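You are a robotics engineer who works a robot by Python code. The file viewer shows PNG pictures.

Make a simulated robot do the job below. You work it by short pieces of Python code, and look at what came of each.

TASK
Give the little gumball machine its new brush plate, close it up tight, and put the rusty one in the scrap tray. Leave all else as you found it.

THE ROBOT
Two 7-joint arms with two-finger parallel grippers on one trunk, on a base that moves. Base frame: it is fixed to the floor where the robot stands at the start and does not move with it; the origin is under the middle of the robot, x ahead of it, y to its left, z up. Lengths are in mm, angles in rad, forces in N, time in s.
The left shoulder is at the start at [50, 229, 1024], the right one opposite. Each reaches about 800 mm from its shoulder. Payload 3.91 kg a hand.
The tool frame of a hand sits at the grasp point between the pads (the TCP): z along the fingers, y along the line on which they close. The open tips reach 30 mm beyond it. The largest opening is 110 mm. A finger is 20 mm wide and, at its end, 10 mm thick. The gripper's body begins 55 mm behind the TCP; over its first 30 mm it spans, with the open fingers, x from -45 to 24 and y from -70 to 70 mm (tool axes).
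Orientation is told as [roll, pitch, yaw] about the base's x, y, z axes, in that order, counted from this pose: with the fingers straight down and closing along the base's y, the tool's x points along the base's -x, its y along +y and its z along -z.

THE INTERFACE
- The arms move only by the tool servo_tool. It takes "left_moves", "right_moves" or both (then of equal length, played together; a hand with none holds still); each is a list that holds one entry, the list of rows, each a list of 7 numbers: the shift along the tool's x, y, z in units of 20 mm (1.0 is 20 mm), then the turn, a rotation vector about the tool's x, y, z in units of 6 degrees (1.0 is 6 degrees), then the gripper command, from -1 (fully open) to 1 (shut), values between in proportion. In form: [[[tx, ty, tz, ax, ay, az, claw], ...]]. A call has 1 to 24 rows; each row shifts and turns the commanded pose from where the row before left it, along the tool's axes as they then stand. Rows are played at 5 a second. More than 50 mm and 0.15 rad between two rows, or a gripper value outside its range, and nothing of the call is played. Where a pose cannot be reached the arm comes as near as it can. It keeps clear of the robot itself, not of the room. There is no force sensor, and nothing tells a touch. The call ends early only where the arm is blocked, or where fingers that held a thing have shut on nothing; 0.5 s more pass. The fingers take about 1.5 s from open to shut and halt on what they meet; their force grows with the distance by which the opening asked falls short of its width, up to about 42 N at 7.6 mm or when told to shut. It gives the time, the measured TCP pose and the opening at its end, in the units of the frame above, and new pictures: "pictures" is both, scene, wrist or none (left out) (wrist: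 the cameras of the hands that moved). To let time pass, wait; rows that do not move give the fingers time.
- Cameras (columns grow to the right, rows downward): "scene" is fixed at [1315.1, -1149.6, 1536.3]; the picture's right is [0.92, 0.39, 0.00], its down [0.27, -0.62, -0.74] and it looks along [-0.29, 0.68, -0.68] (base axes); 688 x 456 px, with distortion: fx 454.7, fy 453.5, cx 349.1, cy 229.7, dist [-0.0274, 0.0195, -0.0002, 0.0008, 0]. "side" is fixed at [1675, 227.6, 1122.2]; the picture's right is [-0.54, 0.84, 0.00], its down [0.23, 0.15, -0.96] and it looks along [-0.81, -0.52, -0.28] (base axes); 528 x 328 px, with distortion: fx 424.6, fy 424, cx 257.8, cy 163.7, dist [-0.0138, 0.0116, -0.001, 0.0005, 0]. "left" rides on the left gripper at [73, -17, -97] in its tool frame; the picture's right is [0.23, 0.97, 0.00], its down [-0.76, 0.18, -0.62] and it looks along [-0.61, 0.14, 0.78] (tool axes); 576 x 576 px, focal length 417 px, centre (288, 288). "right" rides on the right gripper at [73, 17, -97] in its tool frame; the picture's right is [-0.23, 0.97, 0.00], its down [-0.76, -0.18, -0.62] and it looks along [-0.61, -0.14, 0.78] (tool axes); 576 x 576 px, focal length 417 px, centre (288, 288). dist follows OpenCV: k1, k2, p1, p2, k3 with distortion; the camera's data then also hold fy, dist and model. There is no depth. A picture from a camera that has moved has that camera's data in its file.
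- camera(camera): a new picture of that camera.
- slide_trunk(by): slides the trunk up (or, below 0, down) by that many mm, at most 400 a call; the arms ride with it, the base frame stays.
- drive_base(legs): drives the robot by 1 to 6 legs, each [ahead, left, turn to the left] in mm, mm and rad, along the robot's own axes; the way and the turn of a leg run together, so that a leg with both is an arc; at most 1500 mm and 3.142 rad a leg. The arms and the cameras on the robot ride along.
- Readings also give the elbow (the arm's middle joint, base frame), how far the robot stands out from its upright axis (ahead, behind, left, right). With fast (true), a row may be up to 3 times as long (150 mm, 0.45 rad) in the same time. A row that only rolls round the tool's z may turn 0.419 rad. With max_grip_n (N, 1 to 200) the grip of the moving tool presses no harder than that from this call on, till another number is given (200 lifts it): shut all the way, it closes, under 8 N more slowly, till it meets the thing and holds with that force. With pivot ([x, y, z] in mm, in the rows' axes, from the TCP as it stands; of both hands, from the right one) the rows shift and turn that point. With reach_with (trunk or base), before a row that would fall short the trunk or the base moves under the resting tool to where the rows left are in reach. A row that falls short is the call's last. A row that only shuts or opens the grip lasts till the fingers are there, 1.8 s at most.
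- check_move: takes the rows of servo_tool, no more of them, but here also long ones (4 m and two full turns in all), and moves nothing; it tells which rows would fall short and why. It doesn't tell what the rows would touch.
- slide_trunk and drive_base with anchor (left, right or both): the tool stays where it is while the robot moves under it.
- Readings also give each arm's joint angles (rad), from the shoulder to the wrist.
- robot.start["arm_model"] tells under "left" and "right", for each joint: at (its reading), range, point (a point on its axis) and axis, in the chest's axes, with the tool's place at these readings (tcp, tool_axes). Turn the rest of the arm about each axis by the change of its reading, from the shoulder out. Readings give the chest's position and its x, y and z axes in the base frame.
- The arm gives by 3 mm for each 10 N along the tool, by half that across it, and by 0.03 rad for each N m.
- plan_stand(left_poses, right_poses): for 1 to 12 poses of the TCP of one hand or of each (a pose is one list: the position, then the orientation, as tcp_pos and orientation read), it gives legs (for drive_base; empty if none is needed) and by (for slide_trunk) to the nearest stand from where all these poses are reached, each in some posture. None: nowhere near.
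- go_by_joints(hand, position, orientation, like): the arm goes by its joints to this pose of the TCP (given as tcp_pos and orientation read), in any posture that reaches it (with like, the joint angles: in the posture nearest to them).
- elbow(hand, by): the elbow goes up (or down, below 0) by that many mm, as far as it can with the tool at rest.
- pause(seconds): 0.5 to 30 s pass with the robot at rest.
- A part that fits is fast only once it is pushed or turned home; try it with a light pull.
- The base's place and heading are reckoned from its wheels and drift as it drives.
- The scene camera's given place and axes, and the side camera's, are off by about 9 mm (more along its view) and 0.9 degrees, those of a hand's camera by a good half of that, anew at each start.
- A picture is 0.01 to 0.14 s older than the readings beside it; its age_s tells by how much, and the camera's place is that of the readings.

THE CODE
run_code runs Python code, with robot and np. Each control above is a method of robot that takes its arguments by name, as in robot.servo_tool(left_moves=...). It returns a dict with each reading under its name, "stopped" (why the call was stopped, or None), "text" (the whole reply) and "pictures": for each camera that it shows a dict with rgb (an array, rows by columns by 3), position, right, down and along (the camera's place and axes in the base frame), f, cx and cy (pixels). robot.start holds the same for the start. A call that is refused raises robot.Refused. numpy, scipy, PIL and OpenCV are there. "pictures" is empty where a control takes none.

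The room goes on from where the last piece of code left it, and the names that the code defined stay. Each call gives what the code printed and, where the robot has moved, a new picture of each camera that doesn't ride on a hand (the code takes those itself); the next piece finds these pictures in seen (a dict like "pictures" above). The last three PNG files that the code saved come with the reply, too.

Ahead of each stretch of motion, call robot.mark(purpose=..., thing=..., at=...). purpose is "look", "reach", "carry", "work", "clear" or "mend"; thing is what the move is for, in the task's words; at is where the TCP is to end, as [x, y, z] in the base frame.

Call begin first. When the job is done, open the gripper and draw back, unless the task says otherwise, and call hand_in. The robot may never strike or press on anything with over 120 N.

Request:
begin()

```text
The code runs in /workdir/runs/start0.
clock: 0.0
left_tcp_pos: [503.0, 89.6, 937.5]
left_orientation: [0.0, 0.0, 0.001]
left_width: 109.8
left_joint angles: [1.468, 0.333, -1.077, 1.435, 1.398, -2.011, 1.037]
left_elbow: [348.8, 314.4, 1001.5]
right_tcp_pos: [368.7, -308.5, 998.1]
right_orientation: [0.0, 0.0, -0.001]
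right_width: 109.8
right_joint angles: [-0.255, 2.21, 0.494, 1.988, 2.203, -1.471, 0.627]
right_elbow: [116.2, -472.7, 1205.5]
trunk travel left (down, up): [-244.0, 259.0]
robot x, y, heading: [0.5, 0.7, -0.005]
stands out: [550.0, 295.0, 386.0, 547.0]
chest position: [-0.9, -0.3, 1023.8]
chest axes: [[1.0, 0.0, 0.0], [0.0, 1.0, 0.0], [0.0, 0.0, 1.0]]
at 0 s; pictures: scene, side
```

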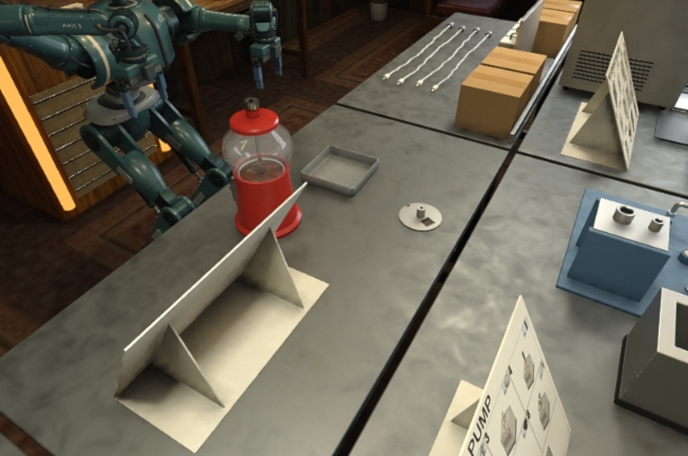

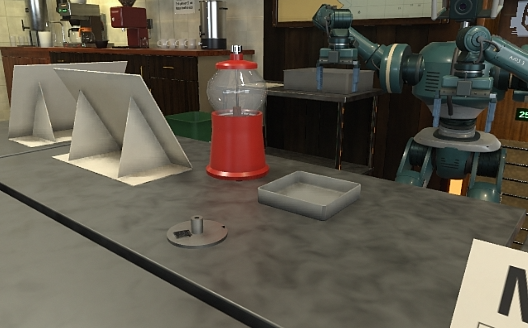

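```python
from PIL import Image
import cv2, json
print(robot.start.keys())
print(robot.start["text"] if "text" in robot.start else "")
pics={}
for c in ["scene","side","left","right"]:
    r=robot.camera(camera=c)
    p=r["pictures"][c]
    pics[c]=p
    print(c,{k:v for k,v in p.items() if k!="rgb"})
def save(p,name,box=None,scale=1):
    im=Image.fromarray(np.asarray(p["rgb"]).astype(np.uint8))
    if box: im=im.crop(box)
    if scale!=1: im=im.resize((int(im.width*scale),int(im.height*scale)),Image.LANCZOS)
    im.save(name)
save(pics["left"],"left.png",scale=1.5)
save(pics["right"],"right.png",scale=1.5)
save(pics["scene"],"scene_z.png",box=(200,80,460,260),scale=5)
print(robot.start["arm_model"])
```

```text
dict_keys(['stopped', 'text', 'clock', 'left_tcp_pos', 'left_orientation', 'left_width', 'left_joint angles', 'left_elbow', 'right_tcp_pos', 'right_orientation', 'right_width', 'right_joint angles', 'right_elbow', 'trunk travel left (down, up)', 'robot x, y, heading', 'stands out', 'chest position', 'chest axes', 'pictures', 'arm_model'])
clock: 0.0
left_tcp_pos: [503.0, 89.6, 937.5]
left_orientation: [0.0, 0.0, 0.001]
left_width: 109.8
left_joint angles: [1.468, 0.333, -1.077, 1.435, 1.398, -2.011, 1.037]
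left_elbow: [348.8, 314.4, 1001.5]
right_tcp_pos: [368.7, -308.5, 998.1]
right_orientation: [0.0, 0.0, -0.001]
right_width: 109.8
right_joint angles: [-0.255, 2.21, 0.494, 1.988, 2.203, -1.471, 0.627]
right_elbow: [116.2, -472.7, 1205.5]
trunk travel left (down, up): [-244.0, 259.0]
robot x, y, heading: [0.5, 0.7, -0.005]
stands out: [550.0, 295.0, 386.0, 547.0]
chest position: [-0.9, -0.3, 1023.8]
chest axes: [[1.0, 0.0, 0.0], [0.0, 1.0, 0.0], [0.0, 0.0, 1.0]]
scene {'position': array([ 1315.1, -1149.6,  1536.3]), 'right': array([0.9198, 0.3923, 0.    ]), 'down': array([ 0.2655, -0.6224, -0.7363]), 'along': array([-0.2889,  0.6773, -0.6767]), 'f': 454.7, 'cx': 349.1, 'cy': 229.7, 'fy': 453.5, 'dist': array([-0.0274,  0.0195, -0.0002,  0.0008,  0.    ]), 'model': 'radial', 'age_s': 0.022}
side {'position': array([1675. ,  227.6, 1122.2]), 'right': array([-0.5427,  0.8399,  0.    ]), 'down': array([ 0.2318,  0.1498, -0.9612]), 'along': array([-0.8073, -0.5217, -0.2759]), 'f': 424.6, 'cx': 257.8, 'cy': 163.7, 'fy': 424.0, 'dist': array([-0.0138,  0.0116, -0.001 ,  0.0005,  0.    ]), 'model': 'radial', 'age_s': 0.028}
left {'position': array([ 430.7,   72.2, 1034.5]), 'right': array([-2.286e-01,  9.735e-01, -2.000e-04]), 'down': array([0.7615, 0.179 , 0.623 ]), 'along': array([ 0.6065,  0.1422, -0.7822]), 'f': 416.7, 'cx': 288.0, 'cy': 288.0, 'age_s': 0.051}
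right {'position': array([ 295.5, -293.1, 1094.8]), 'right': array([ 2.260e-01,  9.742e-01, -4.000e-04]), 'down': array([ 0.7624, -0.1767,  0.6224]), 'along': array([ 0.6062, -0.141 , -0.7827]), 'f': 416.7, 'cx': 288.0, 'cy': 288.0, 'age_s': 0.048}
{'left': {'at': [1.46817, 0.33406, -1.07634, 1.43431, 1.39749, -2.0101, 1.03707], 'range': [[-1.15192, 2.96706], [-0.40143, 2.56563], [-2.56563, 2.56563], [0.03491, 2.51327], [-2.86234, 2.86234], [-2.00713, 2.00713], [-3.00197, 3.00197]], 'point': [[50.0, 164.6, 0.0], [50.0, 229.0, 0.0], [137.4, 259.5, -9.0], [348.0, 314.0, -21.2], [409.9, 247.9, 16.5], [503.9, 89.0, 103.3], [503.9, 89.0, 48.3]], 'axis': [[0.0, -1.0, 0.0], [0.1025, 0.0, 0.9947], [-0.9398, -0.3278, 0.0969], [0.0645, -0.4484, -0.8915], [-0.4604, 0.7792, -0.4252], [-0.861, -0.5087, 0.0001], [0.0001, 0.0, 1.0]], 'slides': [False, False, False, False, False, False, False], 'tcp': [503.9, 89.0, -86.7], 'tool_axes': [[-1.0, 0.0, 0.0001], [0.0, 1.0, 0.0], [-0.0001, 0.0, -1.0]]}, 'right': {'at': [-0.25447, 2.21011, 0.4941, 1.98741, 2.20208, -1.47096, 0.62657], 'range': [[-1.15192, 2.96706], [-0.40143, 2.56563], [-2.56563, 2.56563], [0.03491, 2.51327], [-2.86234, 2.86234], [-2.00713, 2.00713], [-3.00197, 3.00197]], 'point': [[50.0, -164.6, 0.0], [50.0, -229.0, 0.0], [64.0, -303.6, 53.7], [115.5, -472.1, 181.9], [203.3, -428.5, 184.1], [367.7, -309.4, 163.8], [367.7, -309.4, 108.8]], 'axis': [[0.0, -1.0, 0.0], [-0.9678, 0.0, 0.2518], [0.1502, -0.8025, 0.5774], [-0.2811, 0.5253, 0.8032], [0.806, 0.5835, -0.0996], [0.5865, -0.81, 0.0001], [0.0001, 0.0, -1.0]], 'slides': [False, False, False, False, False, False, False], 'tcp': [367.8, -309.4, -26.2], 'tool_axes': [[-1.0, 0.0, -0.0001], [0.0, 1.0, 0.0], [0.0001, 0.0, -1.0]]}}
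at 0 s; pictures: left.png, right.png, scene_z.png
```

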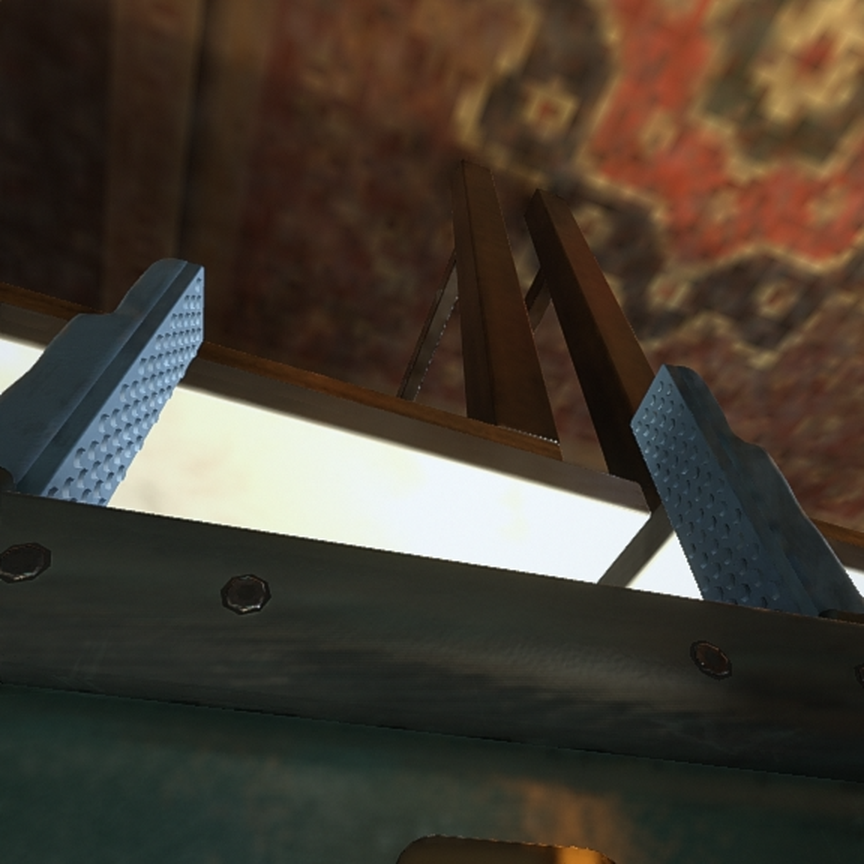

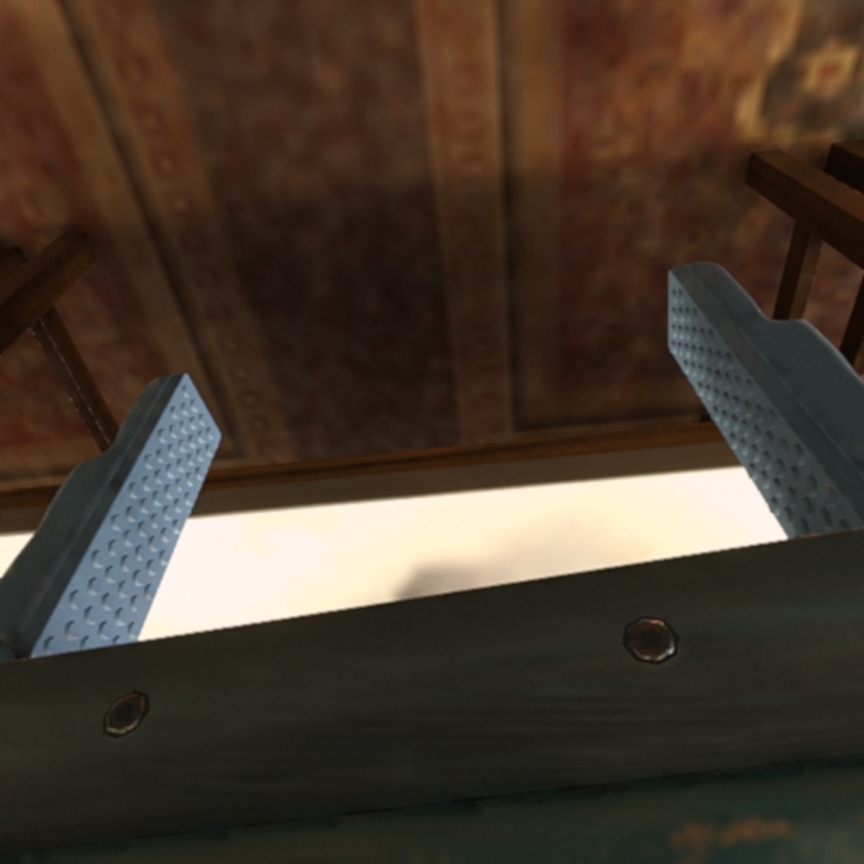

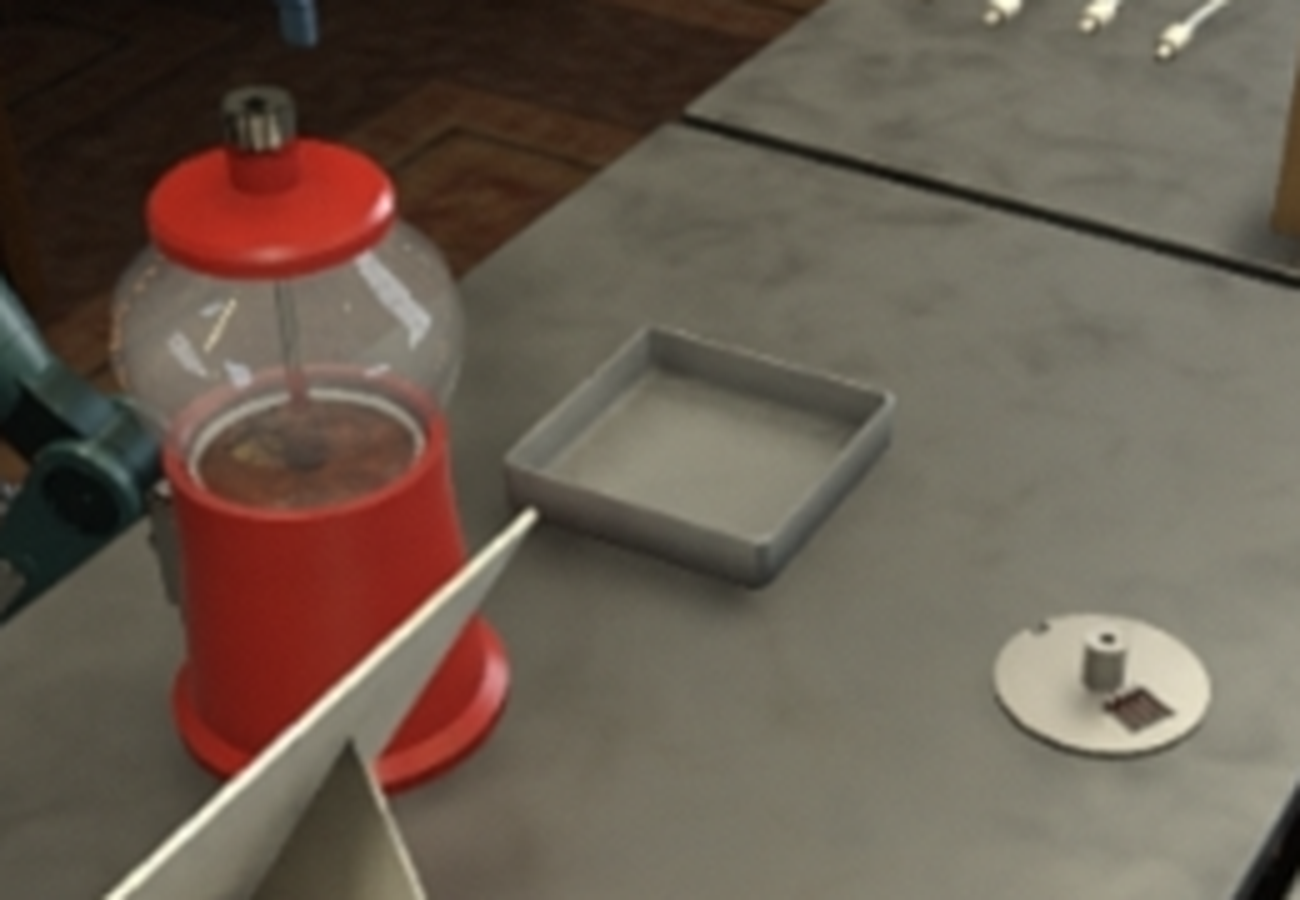

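```python
def grid(p,name,box,scale,step=10):
    from PIL import ImageDraw
    im=Image.fromarray(np.asarray(p["rgb"]).astype(np.uint8)).crop(box)
    im=im.resize((int(im.width*scale),int(im.height*scale)),Image.BICUBIC)
    d=ImageDraw.Draw(im)
    for x in range((box[0]//step+1)*step,box[2],step):
        X=(x+0.5-box[0])*scale
        d.line([(X,0),(X,8)],fill=(255,255,0)); d.text((X+2,8),str(x),fill=(255,255,0))
        for y in range((box[1]//step+1)*step,box[3],step):
            Y=(y+0.5-box[1])*scale
            d.point([(X,Y),(X+1,Y),(X,Y+1),(X-1,Y),(X,Y-1)],fill=(0,255,255))
    for y in range((box[1]//step+1)*step,box[3],step):
        Y=(y+0.5-box[1])*scale
        d.line([(0,Y),(8,Y)],fill=(255,255,0)); d.text((10,Y-5),str(y),fill=(255,255,0))
    im.save(name)
def avg(c,n=8):
    ps=[robot.camera(camera=c)["pictures"][c] for i in range(n)]
    p=dict(ps[0]); p["rgb"]=np.mean([np.asarray(q["rgb"],float) for q in ps],0).round().astype(np.uint8)
    return p
S0=avg("scene"); D0=avg("side")
grid(S0,"a.png",(205,85,325,250),7)
grid(D0,"b.png",(185,35,295,195),7)
grid(D0,"c.png",(150,160,380,260),6)
```

```text
at 0 s; pictures: a.png, b.png, c.png
```

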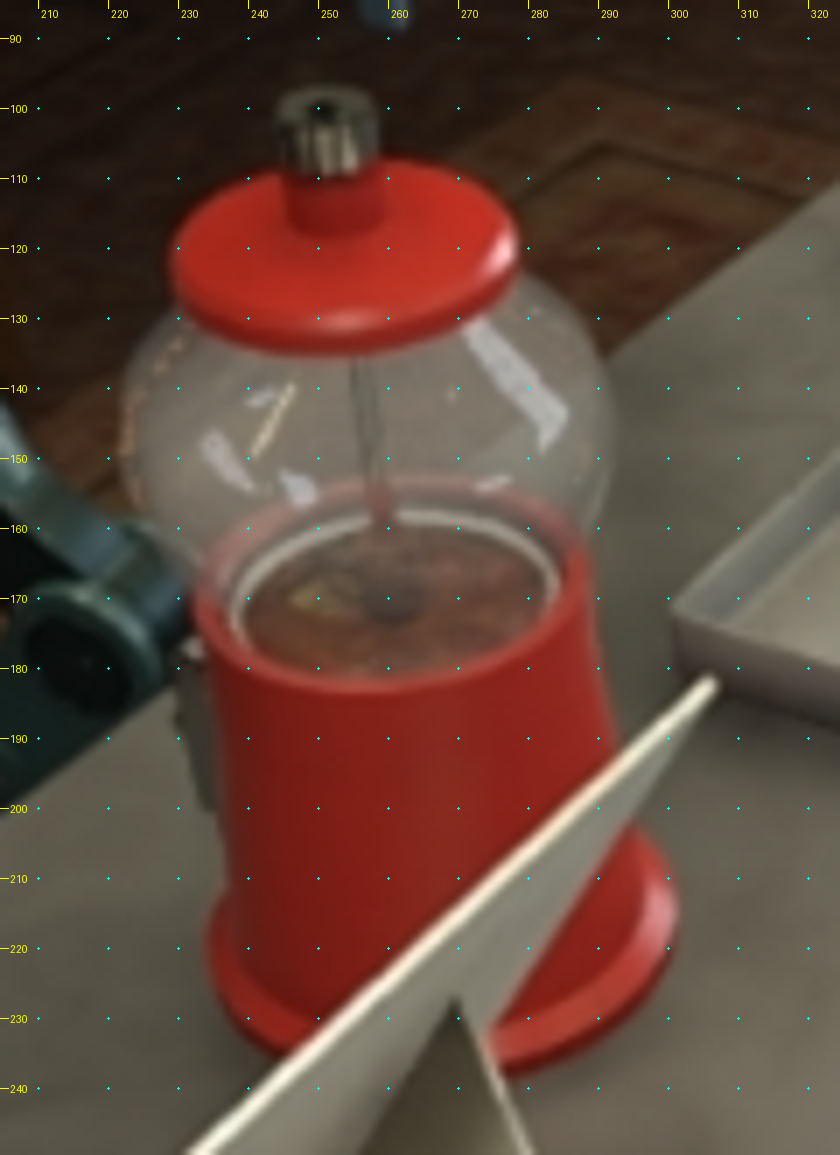

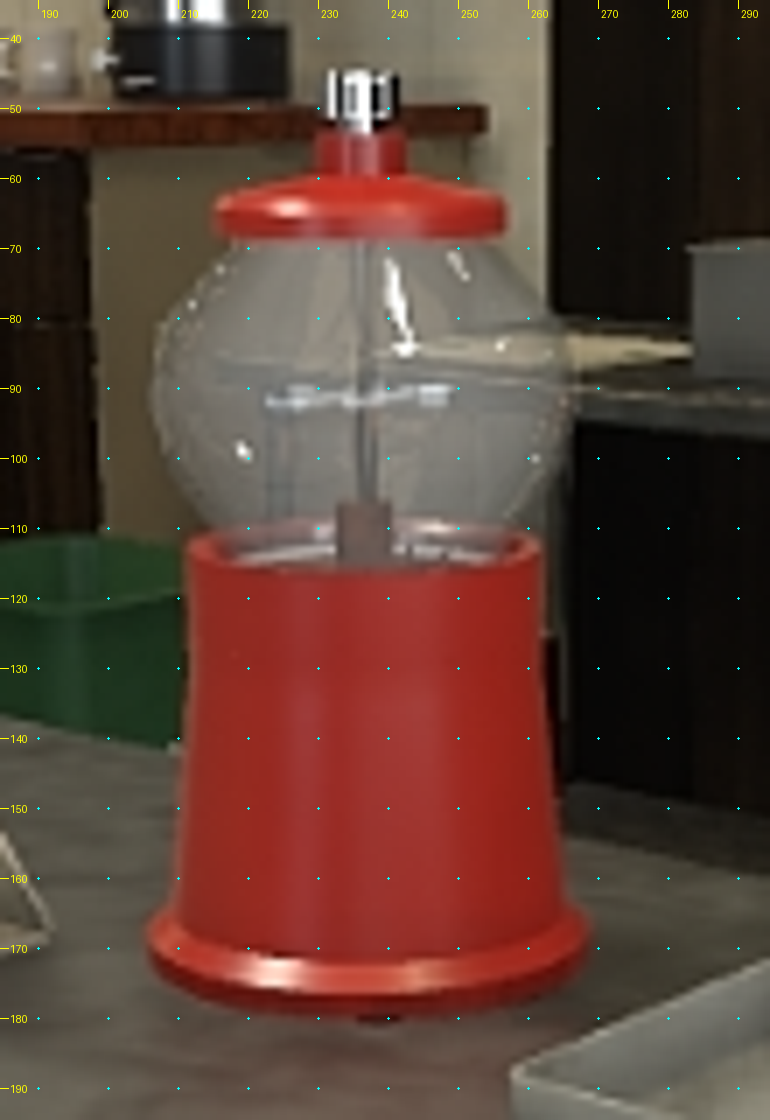

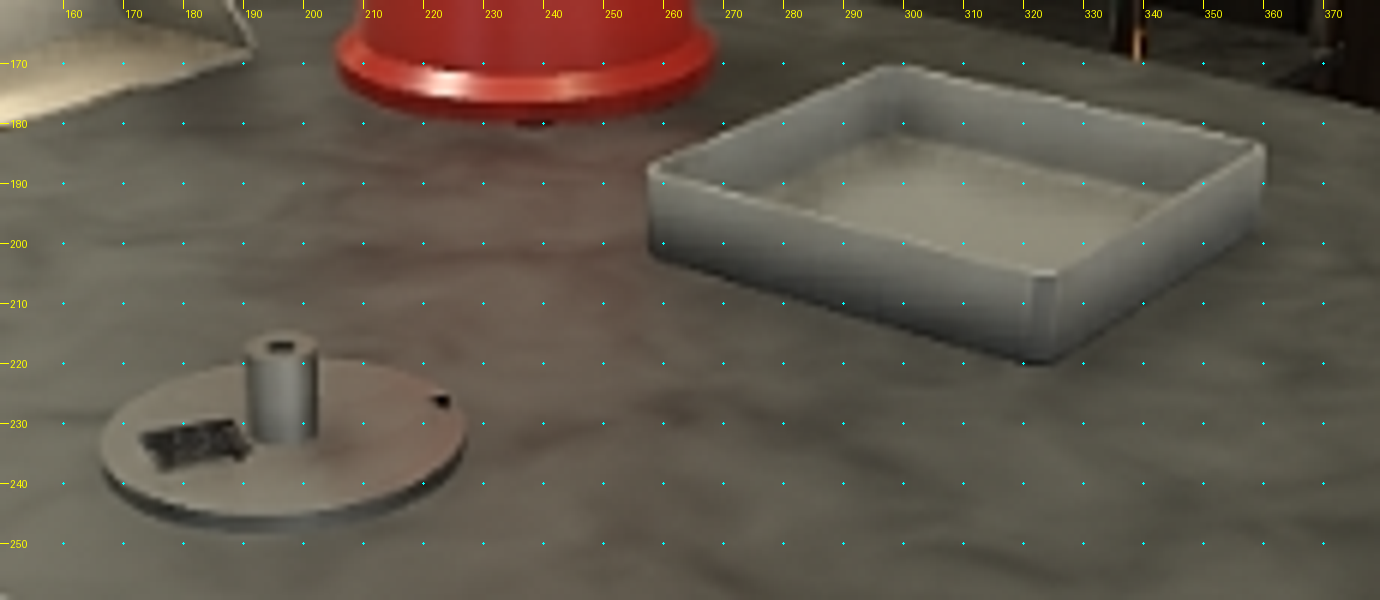

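```python
from scipy.spatial.transform import Rotation as Rot
from scipy.optimize import least_squares
np.set_printoptions(precision=2,suppress=True,linewidth=150)
def Kmat(p): return np.array([[p["f"],0,p["cx"]],[0,p.get("fy",p["f"]),p["cy"]],[0,0,1.]])
def Rcam(p):
    M=np.stack([p["right"],p["down"],p["along"]],1).astype(float)
    u,s,vt=np.linalg.svd(M); return u@vt
def ray(p,uv):
    d=np.asarray(p.get("dist",np.zeros(5)),float)
    n=cv2.undistortPoints(np.array([[uv]],float),Kmat(p),d)[0,0]
    v=Rcam(p)@np.array([n[0],n[1],1.]); return np.asarray(p["position"],float),v/np.linalg.norm(v)
def proj(p,X):
    X=np.atleast_2d(np.asarray(X,float))
    c=(X-np.asarray(p["position"],float))@Rcam(p)
    d=np.asarray(p.get("dist",np.zeros(5)),float)
    return cv2.projectPoints(c,np.zeros(3),np.zeros(3),Kmat(p),d)[0][:,0]
def tri(*obs):
    A=np.zeros((3,3));b=np.zeros(3);rs=[]
    for p,uv in obs:
        o,v=ray(p,uv);P=np.eye(3)-np.outer(v,v);A+=P;b+=P@o;rs.append((o,P))
    X=np.linalg.solve(A,b)
    return X,[round(float(np.linalg.norm(P@(X-o))),1) for o,P in rs]
def onz(p,uv,z):
    o,v=ray(p,uv); return o+v*(z-o[2])/v[2]
grid(S0,"a.png",(290,135,450,240),8)
grid(S0,"b.png",(100,0,300,130),6)
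grid(D0,"c.png",(300,0,528,140),6)
print("nut top",tri((S0,(250.8,100.3)),(D0,(236,44.6))))
print("rim",tri((S0,(260.5,167.5)),(D0,(236.6,112))))
print("newhub",tri((S0,(421,207.3)),(D0,(196.3,217.2))))
print("tray",tri((S0,(301,171.5)),(D0,(298,170.5))),tri((S0,(329.5,145)),(D0,(360,183.5))),tri((S0,(378,159)),(D0,(323.5,205))),tri((S0,(352,188)),(D0,(258,187.5))))
```

```text
nut top (array([ 780.81, -420.55, 1106.76]), [10.2, 10.2])
rim (array([ 779.29, -423.44,  937.85]), [9.3, 9.3])
newhub (array([1131.21, -264.54,  806.56]), [6.6, 6.6])
tray (array([ 778.22, -239.72,  807.14]), [9.8, 9.8]) (array([789.9 , -76.64, 804.44]), [11.7, 11.7]) (array([951.8 , -92.49, 804.16]), [10.4, 10.4]) (array([ 938.2 , -254.97,  807.1 ]), [9.5, 9.5])
at 0 s; pictures: a.png, b.png, c.png
```

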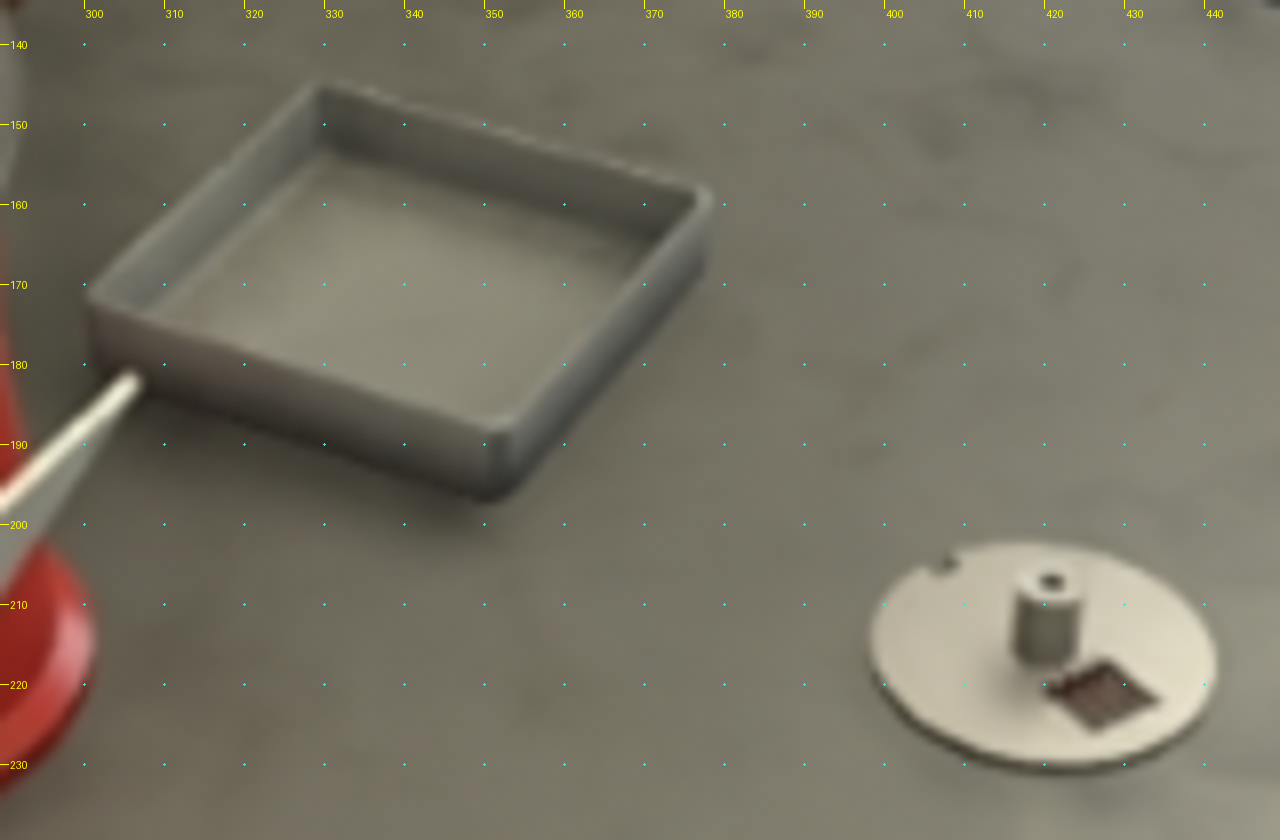

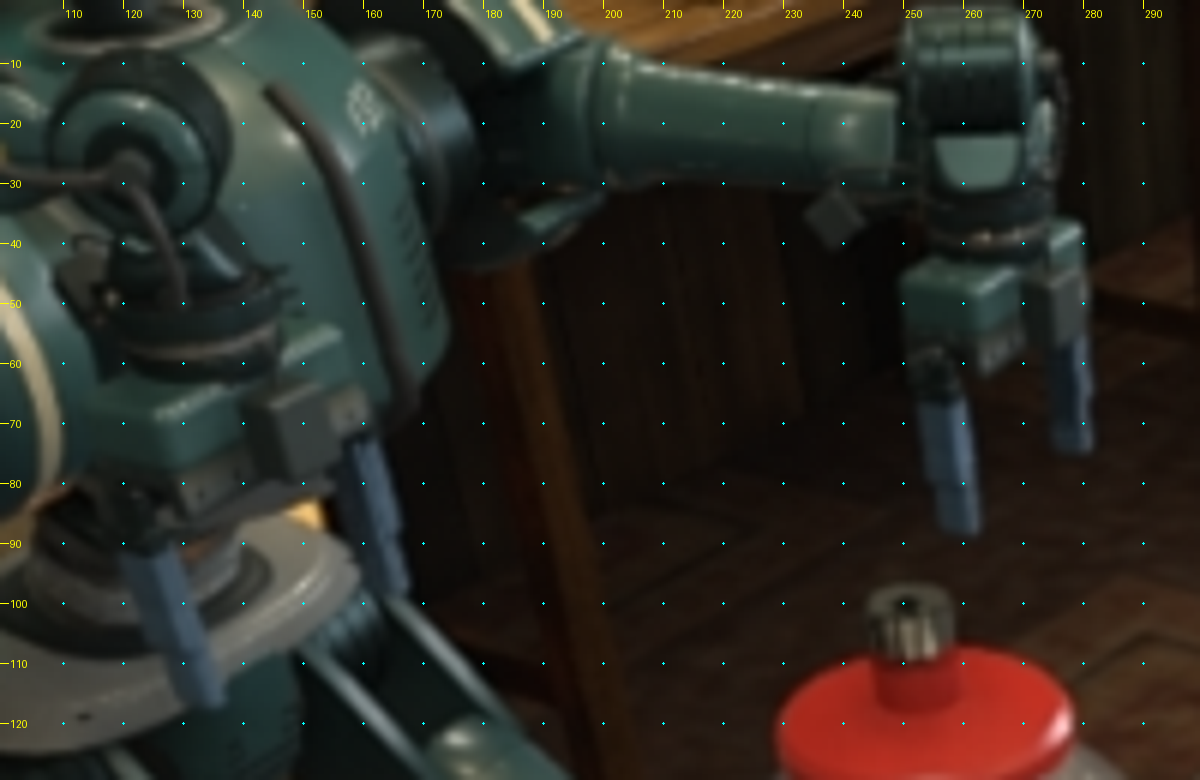

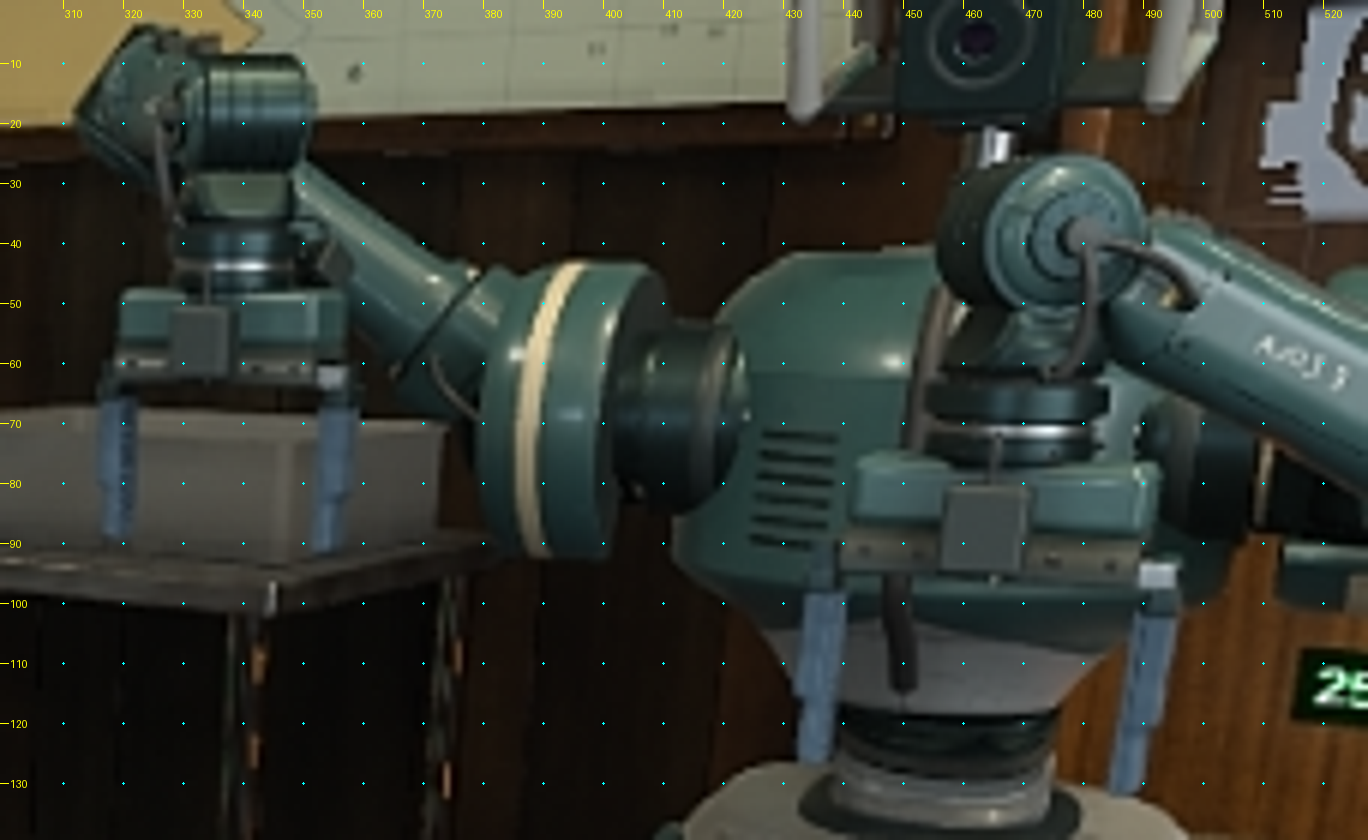

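```python
def adj(p,x):
    q=dict(p); R=Rot.from_rotvec(x[3:6]).as_matrix()@Rcam(p)
    q["position"]=np.asarray(p["position"],float)+x[:3]; q["right"],q["down"],q["along"]=R.T
    return q
known=[([368.7,-368.5,968.1],(134,116.5),(319,89.5)),([368.7,-248.5,968.1],(165,98),(353.7,91.5)),
       ([503,29.6,907.5],(259.7,87.8),(434.8,126.5)),([503,149.6,907.5],(278.3,74.5),(487.3,131.8))]
shared=[((250.8,100.3),(236,44.6)),((260.5,167.5),(236.6,112)),((420.8,207.2),(196.3,217.2)),
 ((301,171.5),(298,170.5)),((329.5,145),(360,183.5)),((378,159),(323.5,205)),((352,188),(258,187.5))]
X0=np.array([tri((S0,a),(D0,b))[0] for a,b in shared])
def res(x):
    s=adj(S0,x[:6]);d=adj(D0,x[6:12]);X=x[12:].reshape(-1,3);r=[]
    for P,a,b in known: r+=list((proj(s,P)[0]-a)/0.7)+list((proj(d,P)[0]-b)/0.7)
    for P,(a,b) in zip(X,shared): r+=list((proj(s,P)[0]-a)/0.5)+list((proj(d,P)[0]-b)/0.5)
    r+=list(x[0:3]/7)+list(x[6:9]/7)+list(x[3:6]/0.011)+list(x[9:12]/0.011)
    r+=list((X[0,:2]-X[1,:2])/1.0)+list((X[3:7,2]-X[3:7,2].mean())/0.7)
    return np.array(r)
sol=least_squares(res,np.r_[np.zeros(12),X0.ravel()],x_scale=np.r_[[1,1,1,.001,.001,.001]*2,np.ones(X0.size)])
print(sol.x[:3],np.degrees(sol.x[3:6]),sol.x[6:9],np.degrees(sol.x[9:12]));print(sol.x[12:].reshape(-1,3));print(sol.fun)
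xS,xD=sol.x[:6].copy(),sol.x[6:12].copy()
S=adj(S0,xS);D=adj(D0,xD)
print("plate centre",tri((S,(419.9,215.8)),(D,(196.6,231.5))))
print("tray bottom corner",tri((S,(351,197)),(D,(323,220))))
for uv in [(336,104),(0,358),(207,197),(510,150),(333,455),(329,284),(195,452),(115,399)]:
    print(uv,onz(S,uv,780))
print("card top",tri((S,(306,182)),(D,(140,75))),tri((S,(124,350)),(D,(77,73))))
```

```text
[ 2.02 -2.19  5.86] [ 0.99  0.04 -0.02] [-3.72  1.79 -2.31] [ 0.24  0.04 -0.08]
[[ 779.22 -410.02 1111.48]
 [ 779.21 -410.1   942.53]
 [1135.5  -245.92  814.71]
 [ 780.66 -225.66  815.42]
 [ 793.49  -63.76  815.42]
 [ 956.54  -78.29  815.35]
 [ 941.49 -239.16  815.38]]
[ 0.3   0.34 -0.14 -0.56 -0.6   0.24 -0.14 -0.05  0.21  0.12  1.03  0.12  0.03 -0.48 -0.58  0.03 -0.06 -0.1  -0.13  0.11 -0.   -0.25 -0.07  0.23
  0.3   0.55  0.3  -0.31  0.02  0.15  0.07 -0.03 -0.07 -0.19 -0.08  0.19  0.06  0.03  0.02 -0.11 -0.16 -0.46 -0.24  0.28  0.29 -0.31  0.84 -0.53
  0.26 -0.33  1.57  0.06 -0.04  0.38  0.06 -0.12  0.01  0.08  0.04  0.04 -0.06 -0.02]
plate centre (array([1136.13, -245.99,  786.75]), [0.4, 0.4])
tray bottom corner (array([ 882.68, -127.28,  721.01]), [28.2, 28.2])
(336, 104) [668.64 259.66 780.  ]
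(0, 358) [ 516.47 -970.52  780.  ]
(207, 197) [ 574.81 -392.59  780.  ]
(510, 150) [1303.91  191.66  780.  ]
(333, 455) [1177.92 -880.02  780.  ]
(329, 284) [1016.09 -547.05  780.  ]
(195, 452) [ 969.35 -965.2   780.  ]
(115, 399) [ 781.27 -946.62  780.  ]
card top (array([ 974.59, -544.62, 1043.97]), [0.7, 0.7]) (array([ 884.27, -939.32, 1014.51]), [18.0, 18.0])
at 0 s; pictures: none, as the robot has not moved
```

```python
grid(S0,"a.png",(40,60,280,280),5,step=20)
grid(S0,"b.png",(0,160,350,456),3.5,step=20)
grid(D0,"c.png",(360,0,528,240),5,step=20)
def ony(p,uv,y):
    o,v=ray(p,uv); return o+v*(y-o[1])/v[1]
for y in (-60,-100,-140): print(y,ony(S,(175,207),y),ony(S,(216,177),-y))
```

```text
-60 [ 57.8  -60.   334.02] [208.54  60.   453.52]
-100 [ 103.94 -100.    378.28] [171.95 100.   417.58]
-140 [ 150.07 -140.    422.55] [135.36 140.   381.65]
at 0 s; pictures: a.png, b.png, c.png
```

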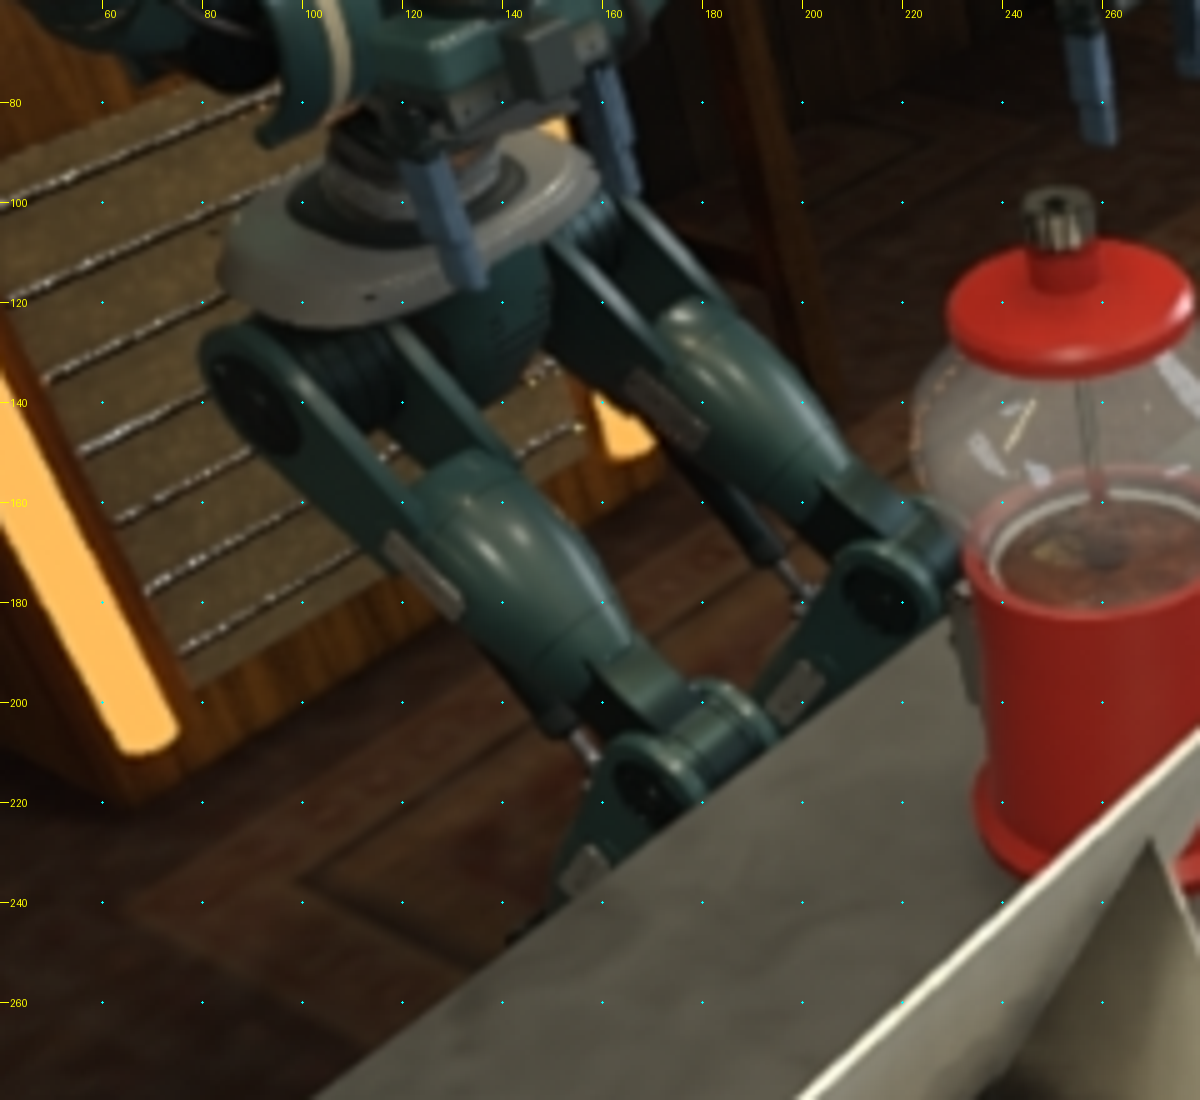

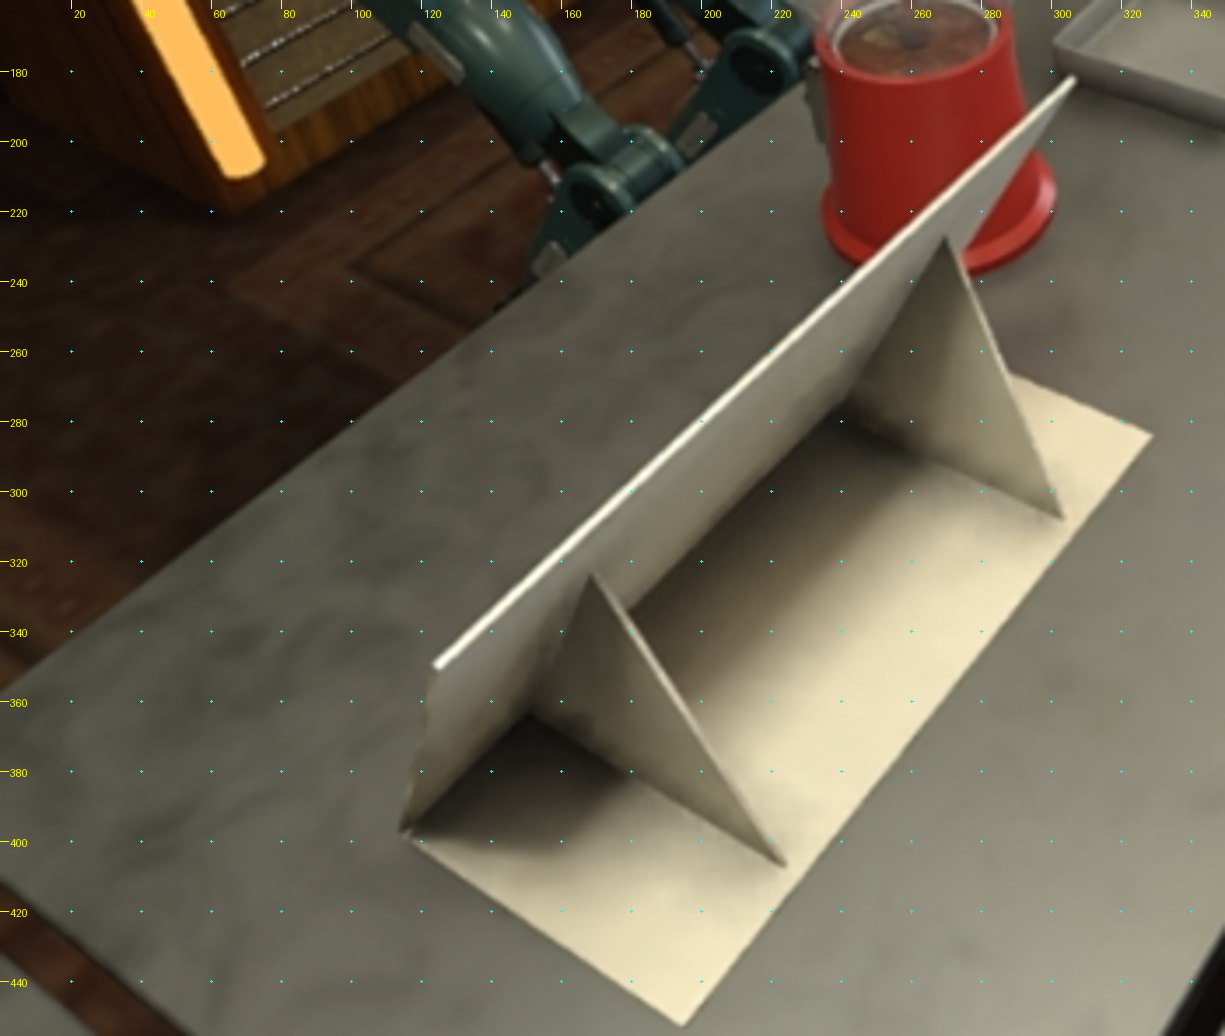

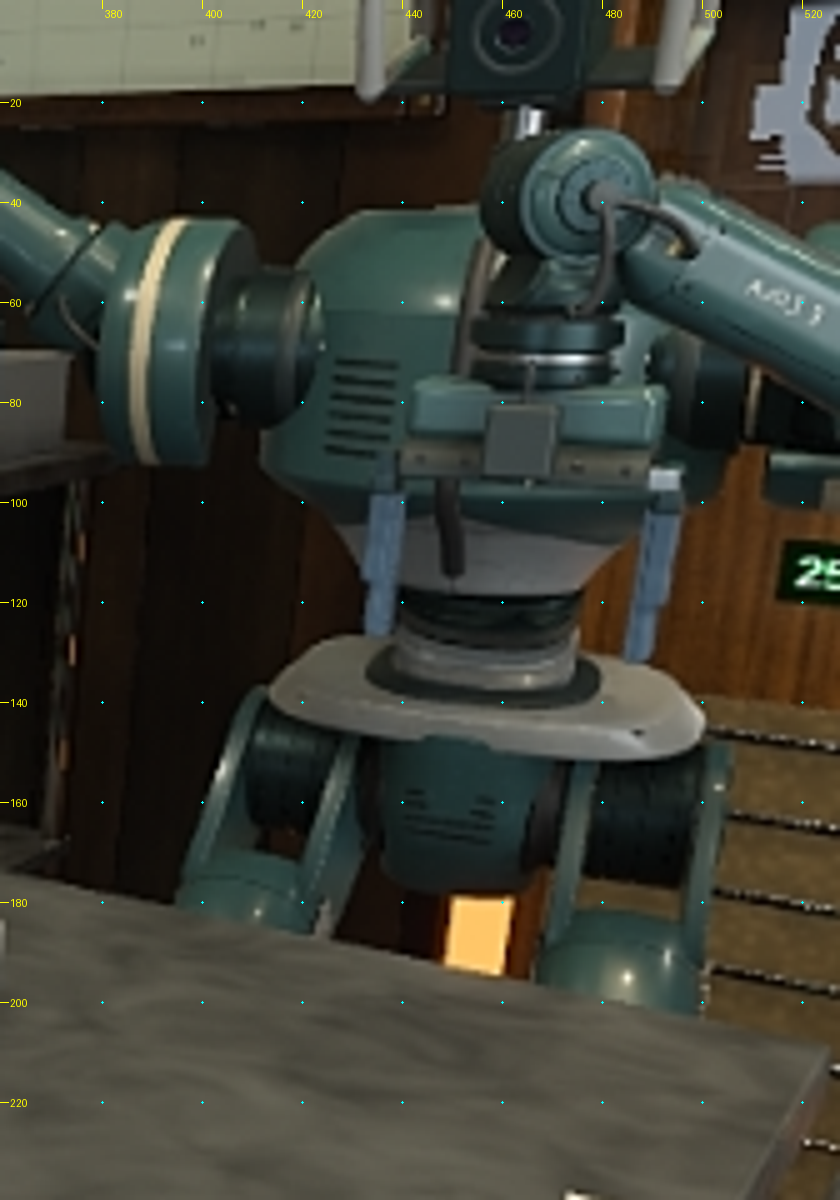

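```python
AM=robot.start["arm_model"]
R0=np.diag([-1.,1,-1])
def Rrpy(rpy): return Rot.from_euler("xyz",rpy).as_matrix()@R0
def rpyR(R): return Rot.from_matrix(R@R0).as_euler("xyz")
def rod(a,t):
    K=np.array([[0,-a[2],a[1]],[a[2],0,-a[0]],[-a[1],a[0],0]]); return np.eye(3)+np.sin(t)*K+(1-np.cos(t))*K@K
AX={h:[np.array(a)/np.linalg.norm(a) for a in AM[h]["axis"]] for h in AM}
PT={h:np.array(AM[h]["point"]) for h in AM}
def fk(h,q):
    m=AM[h];R=np.eye(3);t=np.zeros(3);pts=[];axs=[]
    for i in range(7):
        p=PT[h][i];pts.append(R@p+t);axs.append(R@AX[h][i])
        Ri=rod(AX[h][i],q[i]-m["at"][i]); t=t+R@(p-Ri@p); R=R@Ri
    return R@np.array(m["tcp"])+t,R@np.array(m["tool_axes"]).T,np.array(pts),np.array(axs)
def ik(h,p,R,q0,it=60,cen=0.05):
    lim=np.array(AM[h]["range"]);q=np.array(q0,float);mid=lim.mean(1);hw=(lim[:,1]-lim[:,0])/2
    for k in range(it):
        P,Rr,pts,axs=fk(h,q)
        e=np.r_[(p-P)/300,Rot.from_matrix(R@Rr.T).as_rotvec()]
        J=np.vstack([np.cross(axs,P-pts).T/300,axs.T])
        Jp=J.T@np.linalg.inv(J@J.T+1e-3*np.eye(6))
        dq=Jp@e+((np.eye(7)-Jp@J)@(-cen*((q-mid)/hw)**5*4) if k<it-10 else 0)
        dq*=min(1,0.3/(np.abs(dq).max()+1e-9))
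        q=np.clip(q+dq,lim[:,0],lim[:,1])
    P,Rr,pts,axs=fk(h,q)
    return q,np.linalg.norm(p-P)+300*np.linalg.norm(Rot.from_matrix(R@Rr.T).as_rotvec()),np.minimum(q-lim[:,0],lim[:,1]-q).min(),pts
def Rz(d): return Rot.from_euler("z",d,degrees=True).as_matrix()
def Ry(d): return Rot.from_euler("y",d,degrees=True).as_matrix()
def Rt(yaw,tilt=0,roll=0):
    # fingers lean 'tilt' deg from straight down toward heading yaw; roll about the fingers
    return Rz(yaw)@Ry(-tilt)@R0@Rz(roll)
st=robot.start
Q0={h:np.array(st[h+"_joint angles"]) for h in ("left","right")}
M=np.array([779.2,-410.])
def test(bx,by,hd,items):
    out=[]
    for name,h,p,R,zs in items:
        best=None
        for z in zs:
            q,e,m,pts=ik(h,Rz(-hd)@(np.array(p)-[bx,by,z]),Rz(-hd)@R,Q0[h])
            sc=m-e
            if best is None or sc>best[0]: best=(sc,z,e,m,q,Rz(hd)@pts[3]+[bx,by,z])
        print("  ",name,best[1],"err %.1f marg %.2f"%best[2:4],best[4],best[5].round())
for stand in [(350,-320,-7),(360,-260,-20),(370,-220,-25)]:
    print(stand)
    hd=stand[2]
    items=[("nut","right",[*M,1123],Rt(0),[1150,1220,1280]),("globe up","right",[*M,1275],Rt(0),[1220,1280]),
     ("park","right",[670,-600,815],Rt(0),[1100,1200,1280]),
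     ("plate lo","left",[*M,960],Rt(-60,50),[1100,1200,1280]),("plate hi","left",[*M,1160],Rt(-60,50),[1100,1200,1280]),
     ("plate lo f","left",[*M,960],Rt(-60,50,179),[1100,1200,1280]),("plate hi f","left",[*M,1160],Rt(-60,50,179),[1100,1200,1280]),
     ("new","left",[1122,-242,814],Rt(-15,45),[950,1000,1100,1200])]
    test(*stand,items)
print(robot.plan_stand(left_poses=[[1122,-242,814,*rpyR(Rt(-15,45))],[*M,1160,*rpyR(Rt(-60,45))]],right_poses=[[*M,1123,0,0,0]])["text"])
```

```text
(350, -320, -7)
   nut 1220 err 141.9 marg 0.00 [-1.15  2.57  1.36  1.7   1.94 -1.47  1.15] [ 600. -735. 1326.]
   globe up 1280 err 157.3 marg 0.00 [-1.01  2.57  1.42  1.57  2.1  -1.62  1.08] [ 582. -733. 1421.]
   park 1100 err 0.0 marg 0.15 [-1.    2.38  0.5   2.18  1.57 -0.82  1.08] [ 549. -784. 1209.]
   plate lo 1280 err 0.0 marg 0.62 [ 0.75  0.5  -1.29  1.89  0.49 -0.82  0.47] [ 637.    9. 1077.]
   plate hi 1100 err 0.0 marg 0.59 [ 1.77  0.48 -1.17  1.93  1.43 -1.23  0.62] [ 718.   -8. 1163.]
   plate lo f 1280 err 0.0 marg 0.22 [ 0.04 -0.19 -0.36  1.89  0.32 -1.26  2.56] [ 450. -166.  978.]
   plate hi f 1280 err 0.0 marg 0.11 [ 0.47 -0.29 -0.38  2.11  0.31 -1.85  2.89] [ 566. -212. 1026.]
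   new 950 err 0.0 marg 0.70 [ 1.4   0.3  -1.13  0.82  0.92 -0.99  0.37] [733. -61. 907.]
(360, -260, -20)
   nut 1220 err 218.5 marg 0.00 [-1.15  2.57  1.39  1.63  1.94 -1.47  0.96] [ 510. -721. 1327.]
   globe up 1280 err 230.3 marg 0.00 [-1.04  2.57  1.45  1.51  2.08 -1.61  0.9 ] [ 498. -716. 1414.]
   park 1100 err 0.0 marg 0.04 [-1.11  2.49  0.63  1.97  1.72 -0.86  0.74] [ 488. -740. 1199.]
   plate lo 1280 err 0.0 marg 0.54 [ 0.72  0.57 -1.29  1.97  0.28 -0.92  0.76] [ 708.   17. 1079.]
   plate hi 1100 err 0.0 marg 0.51 [ 1.85  0.56 -1.25  2.    1.36 -1.28  0.84] [ 780.  -10. 1182.]
   plate lo f 1280 err 0.0 marg 0.16 [-0.04 -0.25 -0.28  1.97  0.16 -1.21  2.64] [ 463. -140.  980.]
   plate hi f 1280 err 0.0 marg 0.05 [ 0.41 -0.36 -0.32  2.2   0.08 -1.87  2.88] [ 571. -214. 1023.]
   new 1000 err 0.0 marg 0.97 [ 1.24  0.61 -1.14  1.18  0.76 -1.03  0.69] [779.   3. 923.]
(370, -220, -25)
   nut 1220 err 220.3 marg 0.00 [-1.15  2.57  1.38  1.61  1.94 -1.47  0.85] [ 480. -692. 1327.]
   globe up 1280 err 232.6 marg 0.00 [-1.05  2.57  1.45  1.49  2.07 -1.62  0.79] [ 468. -686. 1413.]
   park 1100 err 0.0 marg 0.02 [-1.13  2.51  0.65  1.87  1.78 -0.87  0.56] [ 463. -707. 1195.]
   plate lo 1280 err 0.0 marg 0.56 [ 0.73  0.53 -1.31  1.96  0.21 -0.99  0.86] [ 742.   15. 1076.]
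   plate hi 1100 err 0.0 marg 0.52 [ 1.9   0.54 -1.3   1.99  1.32 -1.31  0.94] [ 808.  -15. 1194.]
   plate lo f 1280 err 0.0 marg 0.11 [-0.06 -0.29 -0.29  1.96  0.05 -1.17  2.7 ] [ 474. -120.  984.]
   plate hi f 1280 err 0.0 marg 0.01 [ 0.39 -0.4  -0.34  2.18 -0.03 -1.83  2.9 ] [ 573. -201. 1026.]
   new 1100 err 0.0 marg 1.02 [ 1.06  0.61 -1.14  1.16  0.58 -0.91  0.86] [793.  16. 977.]
legs: [[450.0, -225.0, 0.0], [0.0, 0.0, -0.262]]
by: 0.0
at 0 s; pictures: scene, side
```

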